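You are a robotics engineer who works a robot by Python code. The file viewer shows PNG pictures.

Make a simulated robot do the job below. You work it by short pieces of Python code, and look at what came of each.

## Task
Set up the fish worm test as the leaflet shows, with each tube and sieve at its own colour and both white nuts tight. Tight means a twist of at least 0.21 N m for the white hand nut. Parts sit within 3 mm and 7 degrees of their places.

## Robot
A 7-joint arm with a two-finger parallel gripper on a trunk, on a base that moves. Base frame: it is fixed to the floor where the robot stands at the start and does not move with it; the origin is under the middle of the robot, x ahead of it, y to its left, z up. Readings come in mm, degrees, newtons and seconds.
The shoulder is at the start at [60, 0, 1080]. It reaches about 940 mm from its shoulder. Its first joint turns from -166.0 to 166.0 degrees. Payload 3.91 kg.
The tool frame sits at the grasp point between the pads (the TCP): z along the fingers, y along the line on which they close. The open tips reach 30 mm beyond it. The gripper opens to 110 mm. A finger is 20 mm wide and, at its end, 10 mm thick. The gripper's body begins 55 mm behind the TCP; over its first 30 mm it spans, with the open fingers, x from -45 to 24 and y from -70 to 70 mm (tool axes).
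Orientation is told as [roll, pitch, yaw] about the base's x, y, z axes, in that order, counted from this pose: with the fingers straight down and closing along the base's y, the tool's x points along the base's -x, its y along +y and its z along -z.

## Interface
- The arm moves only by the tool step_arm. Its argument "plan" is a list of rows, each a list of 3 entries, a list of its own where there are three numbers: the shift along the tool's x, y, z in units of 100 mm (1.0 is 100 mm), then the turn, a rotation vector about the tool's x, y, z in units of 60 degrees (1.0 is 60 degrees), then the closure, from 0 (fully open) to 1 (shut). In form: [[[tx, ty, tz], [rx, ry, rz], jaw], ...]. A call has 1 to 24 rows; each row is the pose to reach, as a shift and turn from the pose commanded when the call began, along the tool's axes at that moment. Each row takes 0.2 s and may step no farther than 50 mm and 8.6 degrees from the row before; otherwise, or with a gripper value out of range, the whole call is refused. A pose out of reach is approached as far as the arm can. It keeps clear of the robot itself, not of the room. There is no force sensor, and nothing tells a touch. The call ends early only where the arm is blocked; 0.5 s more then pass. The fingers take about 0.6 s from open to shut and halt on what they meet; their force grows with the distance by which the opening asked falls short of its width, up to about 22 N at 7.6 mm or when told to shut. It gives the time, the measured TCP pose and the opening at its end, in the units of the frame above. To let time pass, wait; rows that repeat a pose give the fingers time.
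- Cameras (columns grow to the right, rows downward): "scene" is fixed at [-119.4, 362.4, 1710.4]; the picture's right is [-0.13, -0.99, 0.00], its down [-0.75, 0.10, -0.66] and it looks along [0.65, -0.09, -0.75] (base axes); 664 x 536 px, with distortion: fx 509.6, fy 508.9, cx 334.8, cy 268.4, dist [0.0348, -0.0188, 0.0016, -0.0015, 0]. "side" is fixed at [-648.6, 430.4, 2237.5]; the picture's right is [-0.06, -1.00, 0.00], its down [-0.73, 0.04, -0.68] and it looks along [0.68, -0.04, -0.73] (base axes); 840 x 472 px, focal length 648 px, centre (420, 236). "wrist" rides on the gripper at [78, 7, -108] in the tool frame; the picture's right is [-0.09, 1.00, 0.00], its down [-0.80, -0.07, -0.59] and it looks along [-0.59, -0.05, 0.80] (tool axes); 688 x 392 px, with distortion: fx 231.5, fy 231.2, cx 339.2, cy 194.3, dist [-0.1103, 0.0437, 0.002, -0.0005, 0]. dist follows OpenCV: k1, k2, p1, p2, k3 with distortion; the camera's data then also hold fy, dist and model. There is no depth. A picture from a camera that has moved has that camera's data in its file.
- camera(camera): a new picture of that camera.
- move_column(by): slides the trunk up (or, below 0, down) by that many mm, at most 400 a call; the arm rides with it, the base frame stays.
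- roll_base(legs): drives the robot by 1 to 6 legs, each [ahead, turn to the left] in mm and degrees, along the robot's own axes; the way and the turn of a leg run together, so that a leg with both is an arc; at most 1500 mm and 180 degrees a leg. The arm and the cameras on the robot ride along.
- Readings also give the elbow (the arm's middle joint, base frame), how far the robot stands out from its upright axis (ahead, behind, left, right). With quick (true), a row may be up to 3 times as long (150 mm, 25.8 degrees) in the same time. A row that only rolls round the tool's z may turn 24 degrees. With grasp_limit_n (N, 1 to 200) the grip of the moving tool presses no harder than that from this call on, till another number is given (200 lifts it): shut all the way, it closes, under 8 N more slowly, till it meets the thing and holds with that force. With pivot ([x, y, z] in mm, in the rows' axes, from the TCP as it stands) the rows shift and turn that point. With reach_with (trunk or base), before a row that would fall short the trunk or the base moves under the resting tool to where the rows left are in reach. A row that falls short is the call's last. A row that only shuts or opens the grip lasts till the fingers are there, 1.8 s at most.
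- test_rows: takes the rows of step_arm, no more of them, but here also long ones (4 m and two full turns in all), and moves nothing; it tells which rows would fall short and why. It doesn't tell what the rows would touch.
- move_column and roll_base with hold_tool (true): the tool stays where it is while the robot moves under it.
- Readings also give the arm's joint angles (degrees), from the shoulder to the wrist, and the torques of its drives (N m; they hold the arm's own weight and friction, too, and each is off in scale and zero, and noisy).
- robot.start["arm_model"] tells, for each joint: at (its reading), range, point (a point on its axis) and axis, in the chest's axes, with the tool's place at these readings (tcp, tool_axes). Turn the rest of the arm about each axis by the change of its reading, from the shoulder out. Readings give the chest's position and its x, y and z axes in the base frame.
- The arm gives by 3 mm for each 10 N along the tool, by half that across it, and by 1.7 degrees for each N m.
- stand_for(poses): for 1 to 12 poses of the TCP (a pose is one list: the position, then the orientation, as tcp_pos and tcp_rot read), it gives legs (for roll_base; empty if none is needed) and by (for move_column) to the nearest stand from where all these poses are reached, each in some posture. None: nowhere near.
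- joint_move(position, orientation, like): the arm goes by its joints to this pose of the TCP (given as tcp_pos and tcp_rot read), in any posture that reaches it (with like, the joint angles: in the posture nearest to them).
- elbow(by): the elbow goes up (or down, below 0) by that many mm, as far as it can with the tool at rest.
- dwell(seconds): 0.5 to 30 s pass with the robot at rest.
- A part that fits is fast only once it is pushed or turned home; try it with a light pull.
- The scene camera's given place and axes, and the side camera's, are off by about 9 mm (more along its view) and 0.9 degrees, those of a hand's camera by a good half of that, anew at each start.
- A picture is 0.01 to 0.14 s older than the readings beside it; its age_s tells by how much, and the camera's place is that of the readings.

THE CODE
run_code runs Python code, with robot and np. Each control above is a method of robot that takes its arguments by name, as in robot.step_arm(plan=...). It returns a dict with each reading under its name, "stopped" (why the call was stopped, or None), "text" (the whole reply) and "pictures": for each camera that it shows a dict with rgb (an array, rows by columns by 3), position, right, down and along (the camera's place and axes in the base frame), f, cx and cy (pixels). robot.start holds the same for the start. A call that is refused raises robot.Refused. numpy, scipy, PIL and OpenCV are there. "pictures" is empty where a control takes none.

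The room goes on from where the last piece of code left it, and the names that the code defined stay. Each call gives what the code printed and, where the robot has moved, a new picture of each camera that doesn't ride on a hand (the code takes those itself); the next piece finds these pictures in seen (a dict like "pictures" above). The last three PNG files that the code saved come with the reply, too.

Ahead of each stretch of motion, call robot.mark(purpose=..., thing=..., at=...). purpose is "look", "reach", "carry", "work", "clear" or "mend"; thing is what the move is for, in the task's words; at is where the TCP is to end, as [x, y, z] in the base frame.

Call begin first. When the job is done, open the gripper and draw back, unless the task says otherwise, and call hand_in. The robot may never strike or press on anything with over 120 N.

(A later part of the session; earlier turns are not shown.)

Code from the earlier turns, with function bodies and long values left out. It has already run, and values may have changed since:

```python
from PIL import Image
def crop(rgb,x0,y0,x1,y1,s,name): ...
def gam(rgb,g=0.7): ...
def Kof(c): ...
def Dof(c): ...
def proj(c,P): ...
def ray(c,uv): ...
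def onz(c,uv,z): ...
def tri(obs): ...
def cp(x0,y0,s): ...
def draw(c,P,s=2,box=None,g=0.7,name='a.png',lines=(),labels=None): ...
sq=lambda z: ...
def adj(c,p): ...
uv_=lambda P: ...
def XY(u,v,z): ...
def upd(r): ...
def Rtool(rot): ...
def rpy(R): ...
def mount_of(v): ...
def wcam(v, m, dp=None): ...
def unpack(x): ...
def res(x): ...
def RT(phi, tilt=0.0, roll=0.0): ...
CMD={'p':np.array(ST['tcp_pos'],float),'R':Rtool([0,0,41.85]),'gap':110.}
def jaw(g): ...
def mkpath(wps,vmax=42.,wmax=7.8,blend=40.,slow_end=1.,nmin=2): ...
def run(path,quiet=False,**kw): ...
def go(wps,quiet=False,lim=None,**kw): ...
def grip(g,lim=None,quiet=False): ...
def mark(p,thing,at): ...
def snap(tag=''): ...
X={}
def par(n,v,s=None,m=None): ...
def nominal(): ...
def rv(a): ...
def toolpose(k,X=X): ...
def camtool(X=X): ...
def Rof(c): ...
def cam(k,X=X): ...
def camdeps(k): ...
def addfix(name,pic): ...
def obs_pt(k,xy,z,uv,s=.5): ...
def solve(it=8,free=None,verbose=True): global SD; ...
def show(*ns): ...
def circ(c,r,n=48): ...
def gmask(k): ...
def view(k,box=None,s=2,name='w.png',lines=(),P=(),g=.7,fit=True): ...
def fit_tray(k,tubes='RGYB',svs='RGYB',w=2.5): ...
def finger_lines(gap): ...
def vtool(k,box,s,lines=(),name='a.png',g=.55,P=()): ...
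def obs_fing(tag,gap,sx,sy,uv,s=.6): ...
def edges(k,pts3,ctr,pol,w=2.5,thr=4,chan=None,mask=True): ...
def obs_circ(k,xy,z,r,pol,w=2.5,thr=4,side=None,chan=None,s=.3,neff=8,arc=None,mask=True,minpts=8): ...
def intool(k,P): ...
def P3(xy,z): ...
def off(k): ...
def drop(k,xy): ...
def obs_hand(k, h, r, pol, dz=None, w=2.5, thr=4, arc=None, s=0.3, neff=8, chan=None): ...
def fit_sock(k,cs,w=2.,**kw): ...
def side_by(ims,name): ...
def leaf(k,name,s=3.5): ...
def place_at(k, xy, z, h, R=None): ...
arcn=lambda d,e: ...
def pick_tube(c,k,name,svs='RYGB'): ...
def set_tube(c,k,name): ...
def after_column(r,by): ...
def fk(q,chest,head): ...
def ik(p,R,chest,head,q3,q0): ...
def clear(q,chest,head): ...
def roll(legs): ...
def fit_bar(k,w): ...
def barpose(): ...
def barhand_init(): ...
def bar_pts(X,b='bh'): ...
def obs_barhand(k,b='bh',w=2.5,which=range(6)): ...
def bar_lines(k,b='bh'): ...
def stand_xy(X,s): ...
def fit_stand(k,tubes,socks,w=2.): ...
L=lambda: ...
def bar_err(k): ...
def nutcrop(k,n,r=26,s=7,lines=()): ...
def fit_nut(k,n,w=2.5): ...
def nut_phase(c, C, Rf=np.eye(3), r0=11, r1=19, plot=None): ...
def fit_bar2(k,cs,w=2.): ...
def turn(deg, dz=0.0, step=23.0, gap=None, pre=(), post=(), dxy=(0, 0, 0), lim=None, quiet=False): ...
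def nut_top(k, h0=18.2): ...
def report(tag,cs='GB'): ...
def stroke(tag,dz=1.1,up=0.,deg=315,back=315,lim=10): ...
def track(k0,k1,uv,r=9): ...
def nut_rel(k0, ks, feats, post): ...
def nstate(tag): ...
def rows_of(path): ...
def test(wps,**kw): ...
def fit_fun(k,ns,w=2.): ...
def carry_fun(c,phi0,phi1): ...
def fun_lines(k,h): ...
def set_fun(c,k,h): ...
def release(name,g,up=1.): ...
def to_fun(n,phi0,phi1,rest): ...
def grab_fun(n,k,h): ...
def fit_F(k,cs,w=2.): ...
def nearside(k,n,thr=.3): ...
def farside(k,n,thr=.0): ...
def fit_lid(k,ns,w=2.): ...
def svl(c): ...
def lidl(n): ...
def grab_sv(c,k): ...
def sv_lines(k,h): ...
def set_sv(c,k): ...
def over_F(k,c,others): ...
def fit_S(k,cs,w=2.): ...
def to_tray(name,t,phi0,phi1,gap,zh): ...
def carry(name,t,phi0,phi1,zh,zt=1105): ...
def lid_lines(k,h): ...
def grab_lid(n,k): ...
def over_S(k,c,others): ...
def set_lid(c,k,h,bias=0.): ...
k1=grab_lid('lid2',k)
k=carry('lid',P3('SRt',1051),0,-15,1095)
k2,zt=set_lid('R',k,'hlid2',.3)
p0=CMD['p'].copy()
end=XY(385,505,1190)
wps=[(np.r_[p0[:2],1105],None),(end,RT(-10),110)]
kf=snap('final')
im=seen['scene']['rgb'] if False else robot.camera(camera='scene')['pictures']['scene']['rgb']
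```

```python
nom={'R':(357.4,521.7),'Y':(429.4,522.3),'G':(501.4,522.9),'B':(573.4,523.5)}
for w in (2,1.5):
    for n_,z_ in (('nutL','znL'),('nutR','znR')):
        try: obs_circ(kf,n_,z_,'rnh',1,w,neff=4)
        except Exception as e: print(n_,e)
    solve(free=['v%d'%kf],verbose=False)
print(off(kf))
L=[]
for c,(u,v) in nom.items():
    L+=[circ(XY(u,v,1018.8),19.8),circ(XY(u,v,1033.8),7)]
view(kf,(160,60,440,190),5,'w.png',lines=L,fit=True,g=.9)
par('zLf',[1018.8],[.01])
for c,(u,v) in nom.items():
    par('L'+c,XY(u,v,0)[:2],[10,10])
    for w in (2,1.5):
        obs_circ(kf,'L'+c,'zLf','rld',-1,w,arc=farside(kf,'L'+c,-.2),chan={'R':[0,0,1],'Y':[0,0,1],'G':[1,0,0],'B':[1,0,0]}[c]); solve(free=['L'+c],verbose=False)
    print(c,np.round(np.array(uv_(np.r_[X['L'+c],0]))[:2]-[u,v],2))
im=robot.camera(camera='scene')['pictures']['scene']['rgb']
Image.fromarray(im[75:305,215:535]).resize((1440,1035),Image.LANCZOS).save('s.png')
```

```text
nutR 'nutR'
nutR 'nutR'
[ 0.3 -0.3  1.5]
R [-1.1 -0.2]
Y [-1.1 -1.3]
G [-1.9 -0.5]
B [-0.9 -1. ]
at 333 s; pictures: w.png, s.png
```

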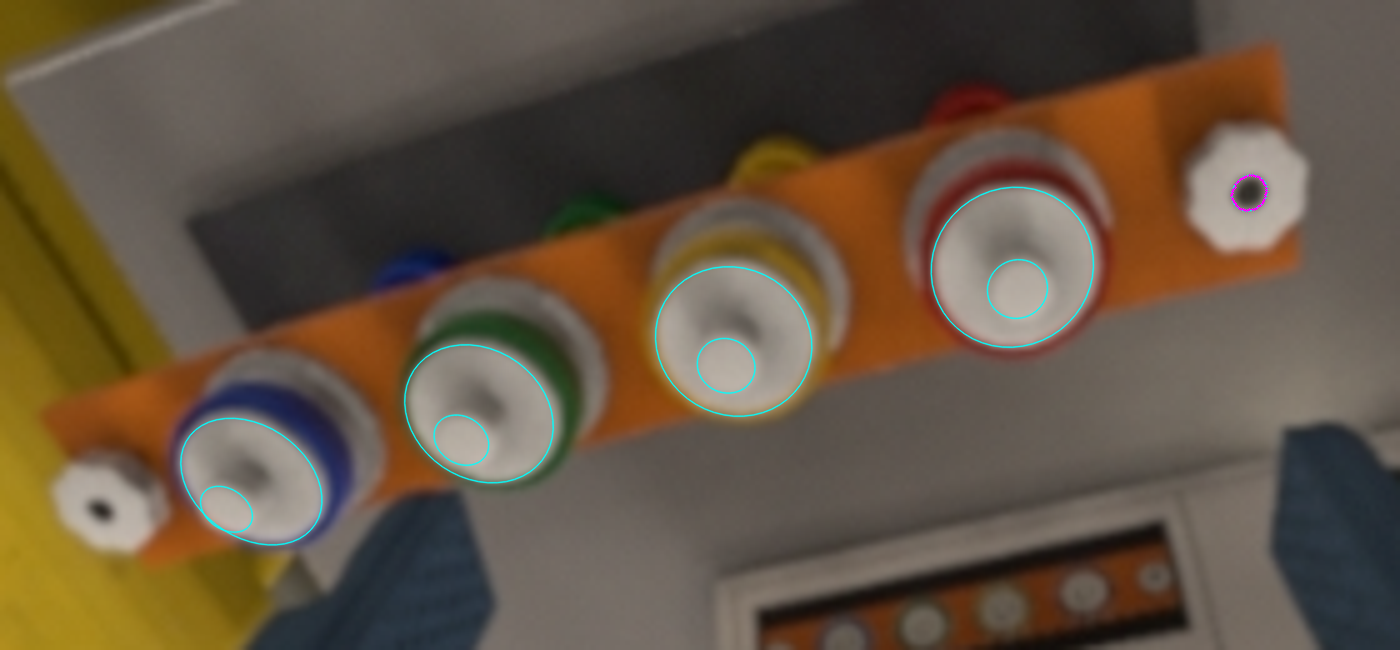

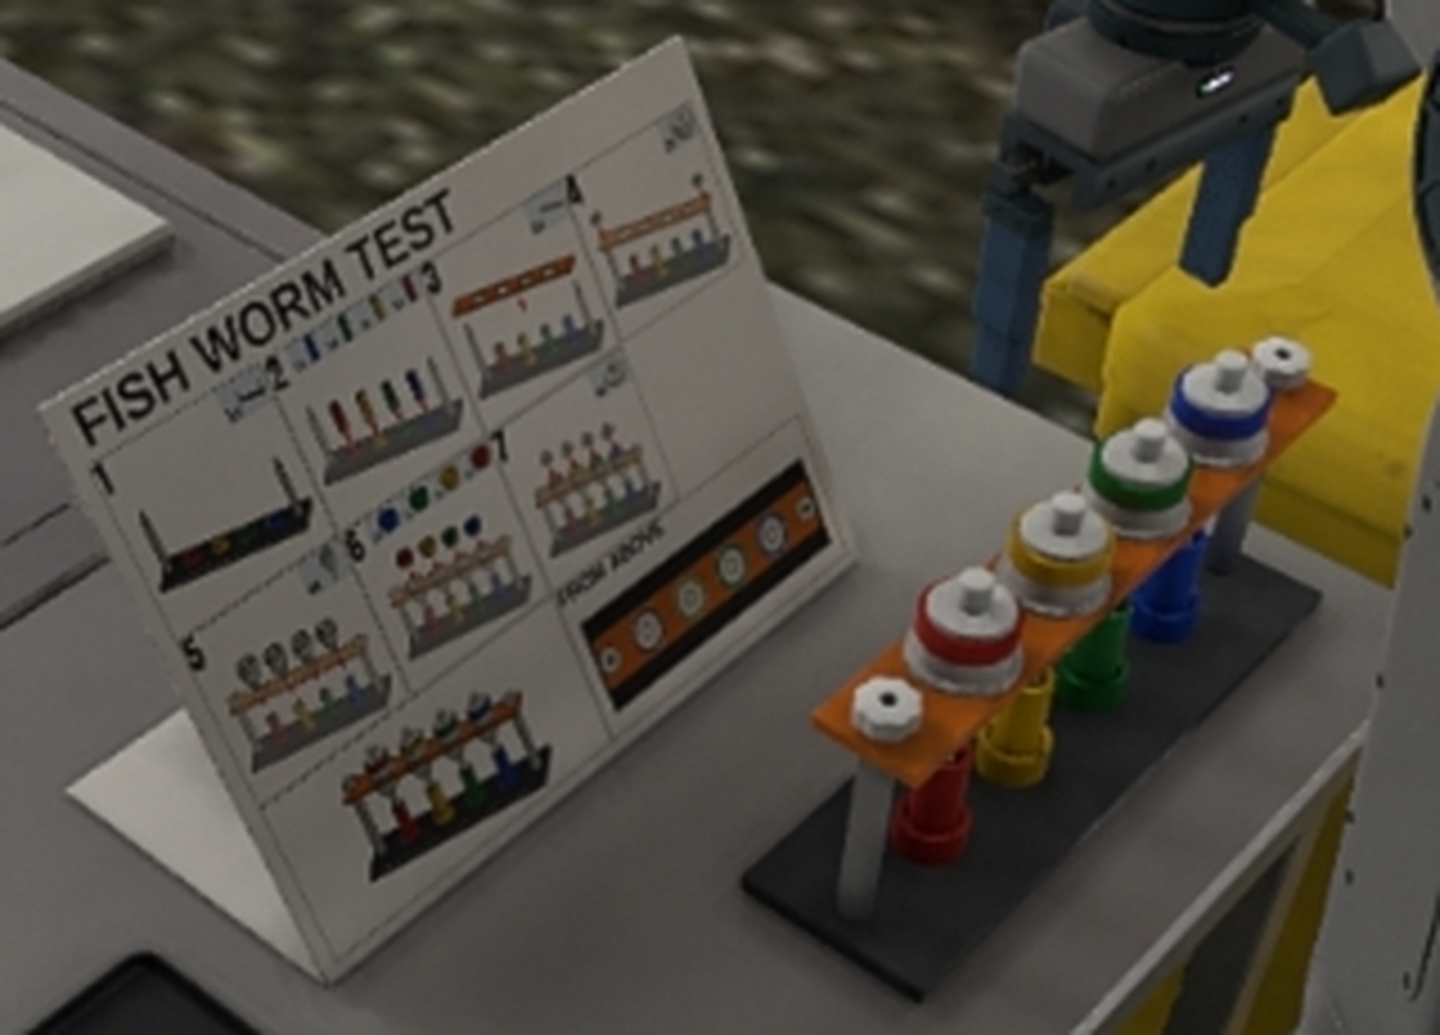

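Request:
hand_in()

```text
Handed in.
```

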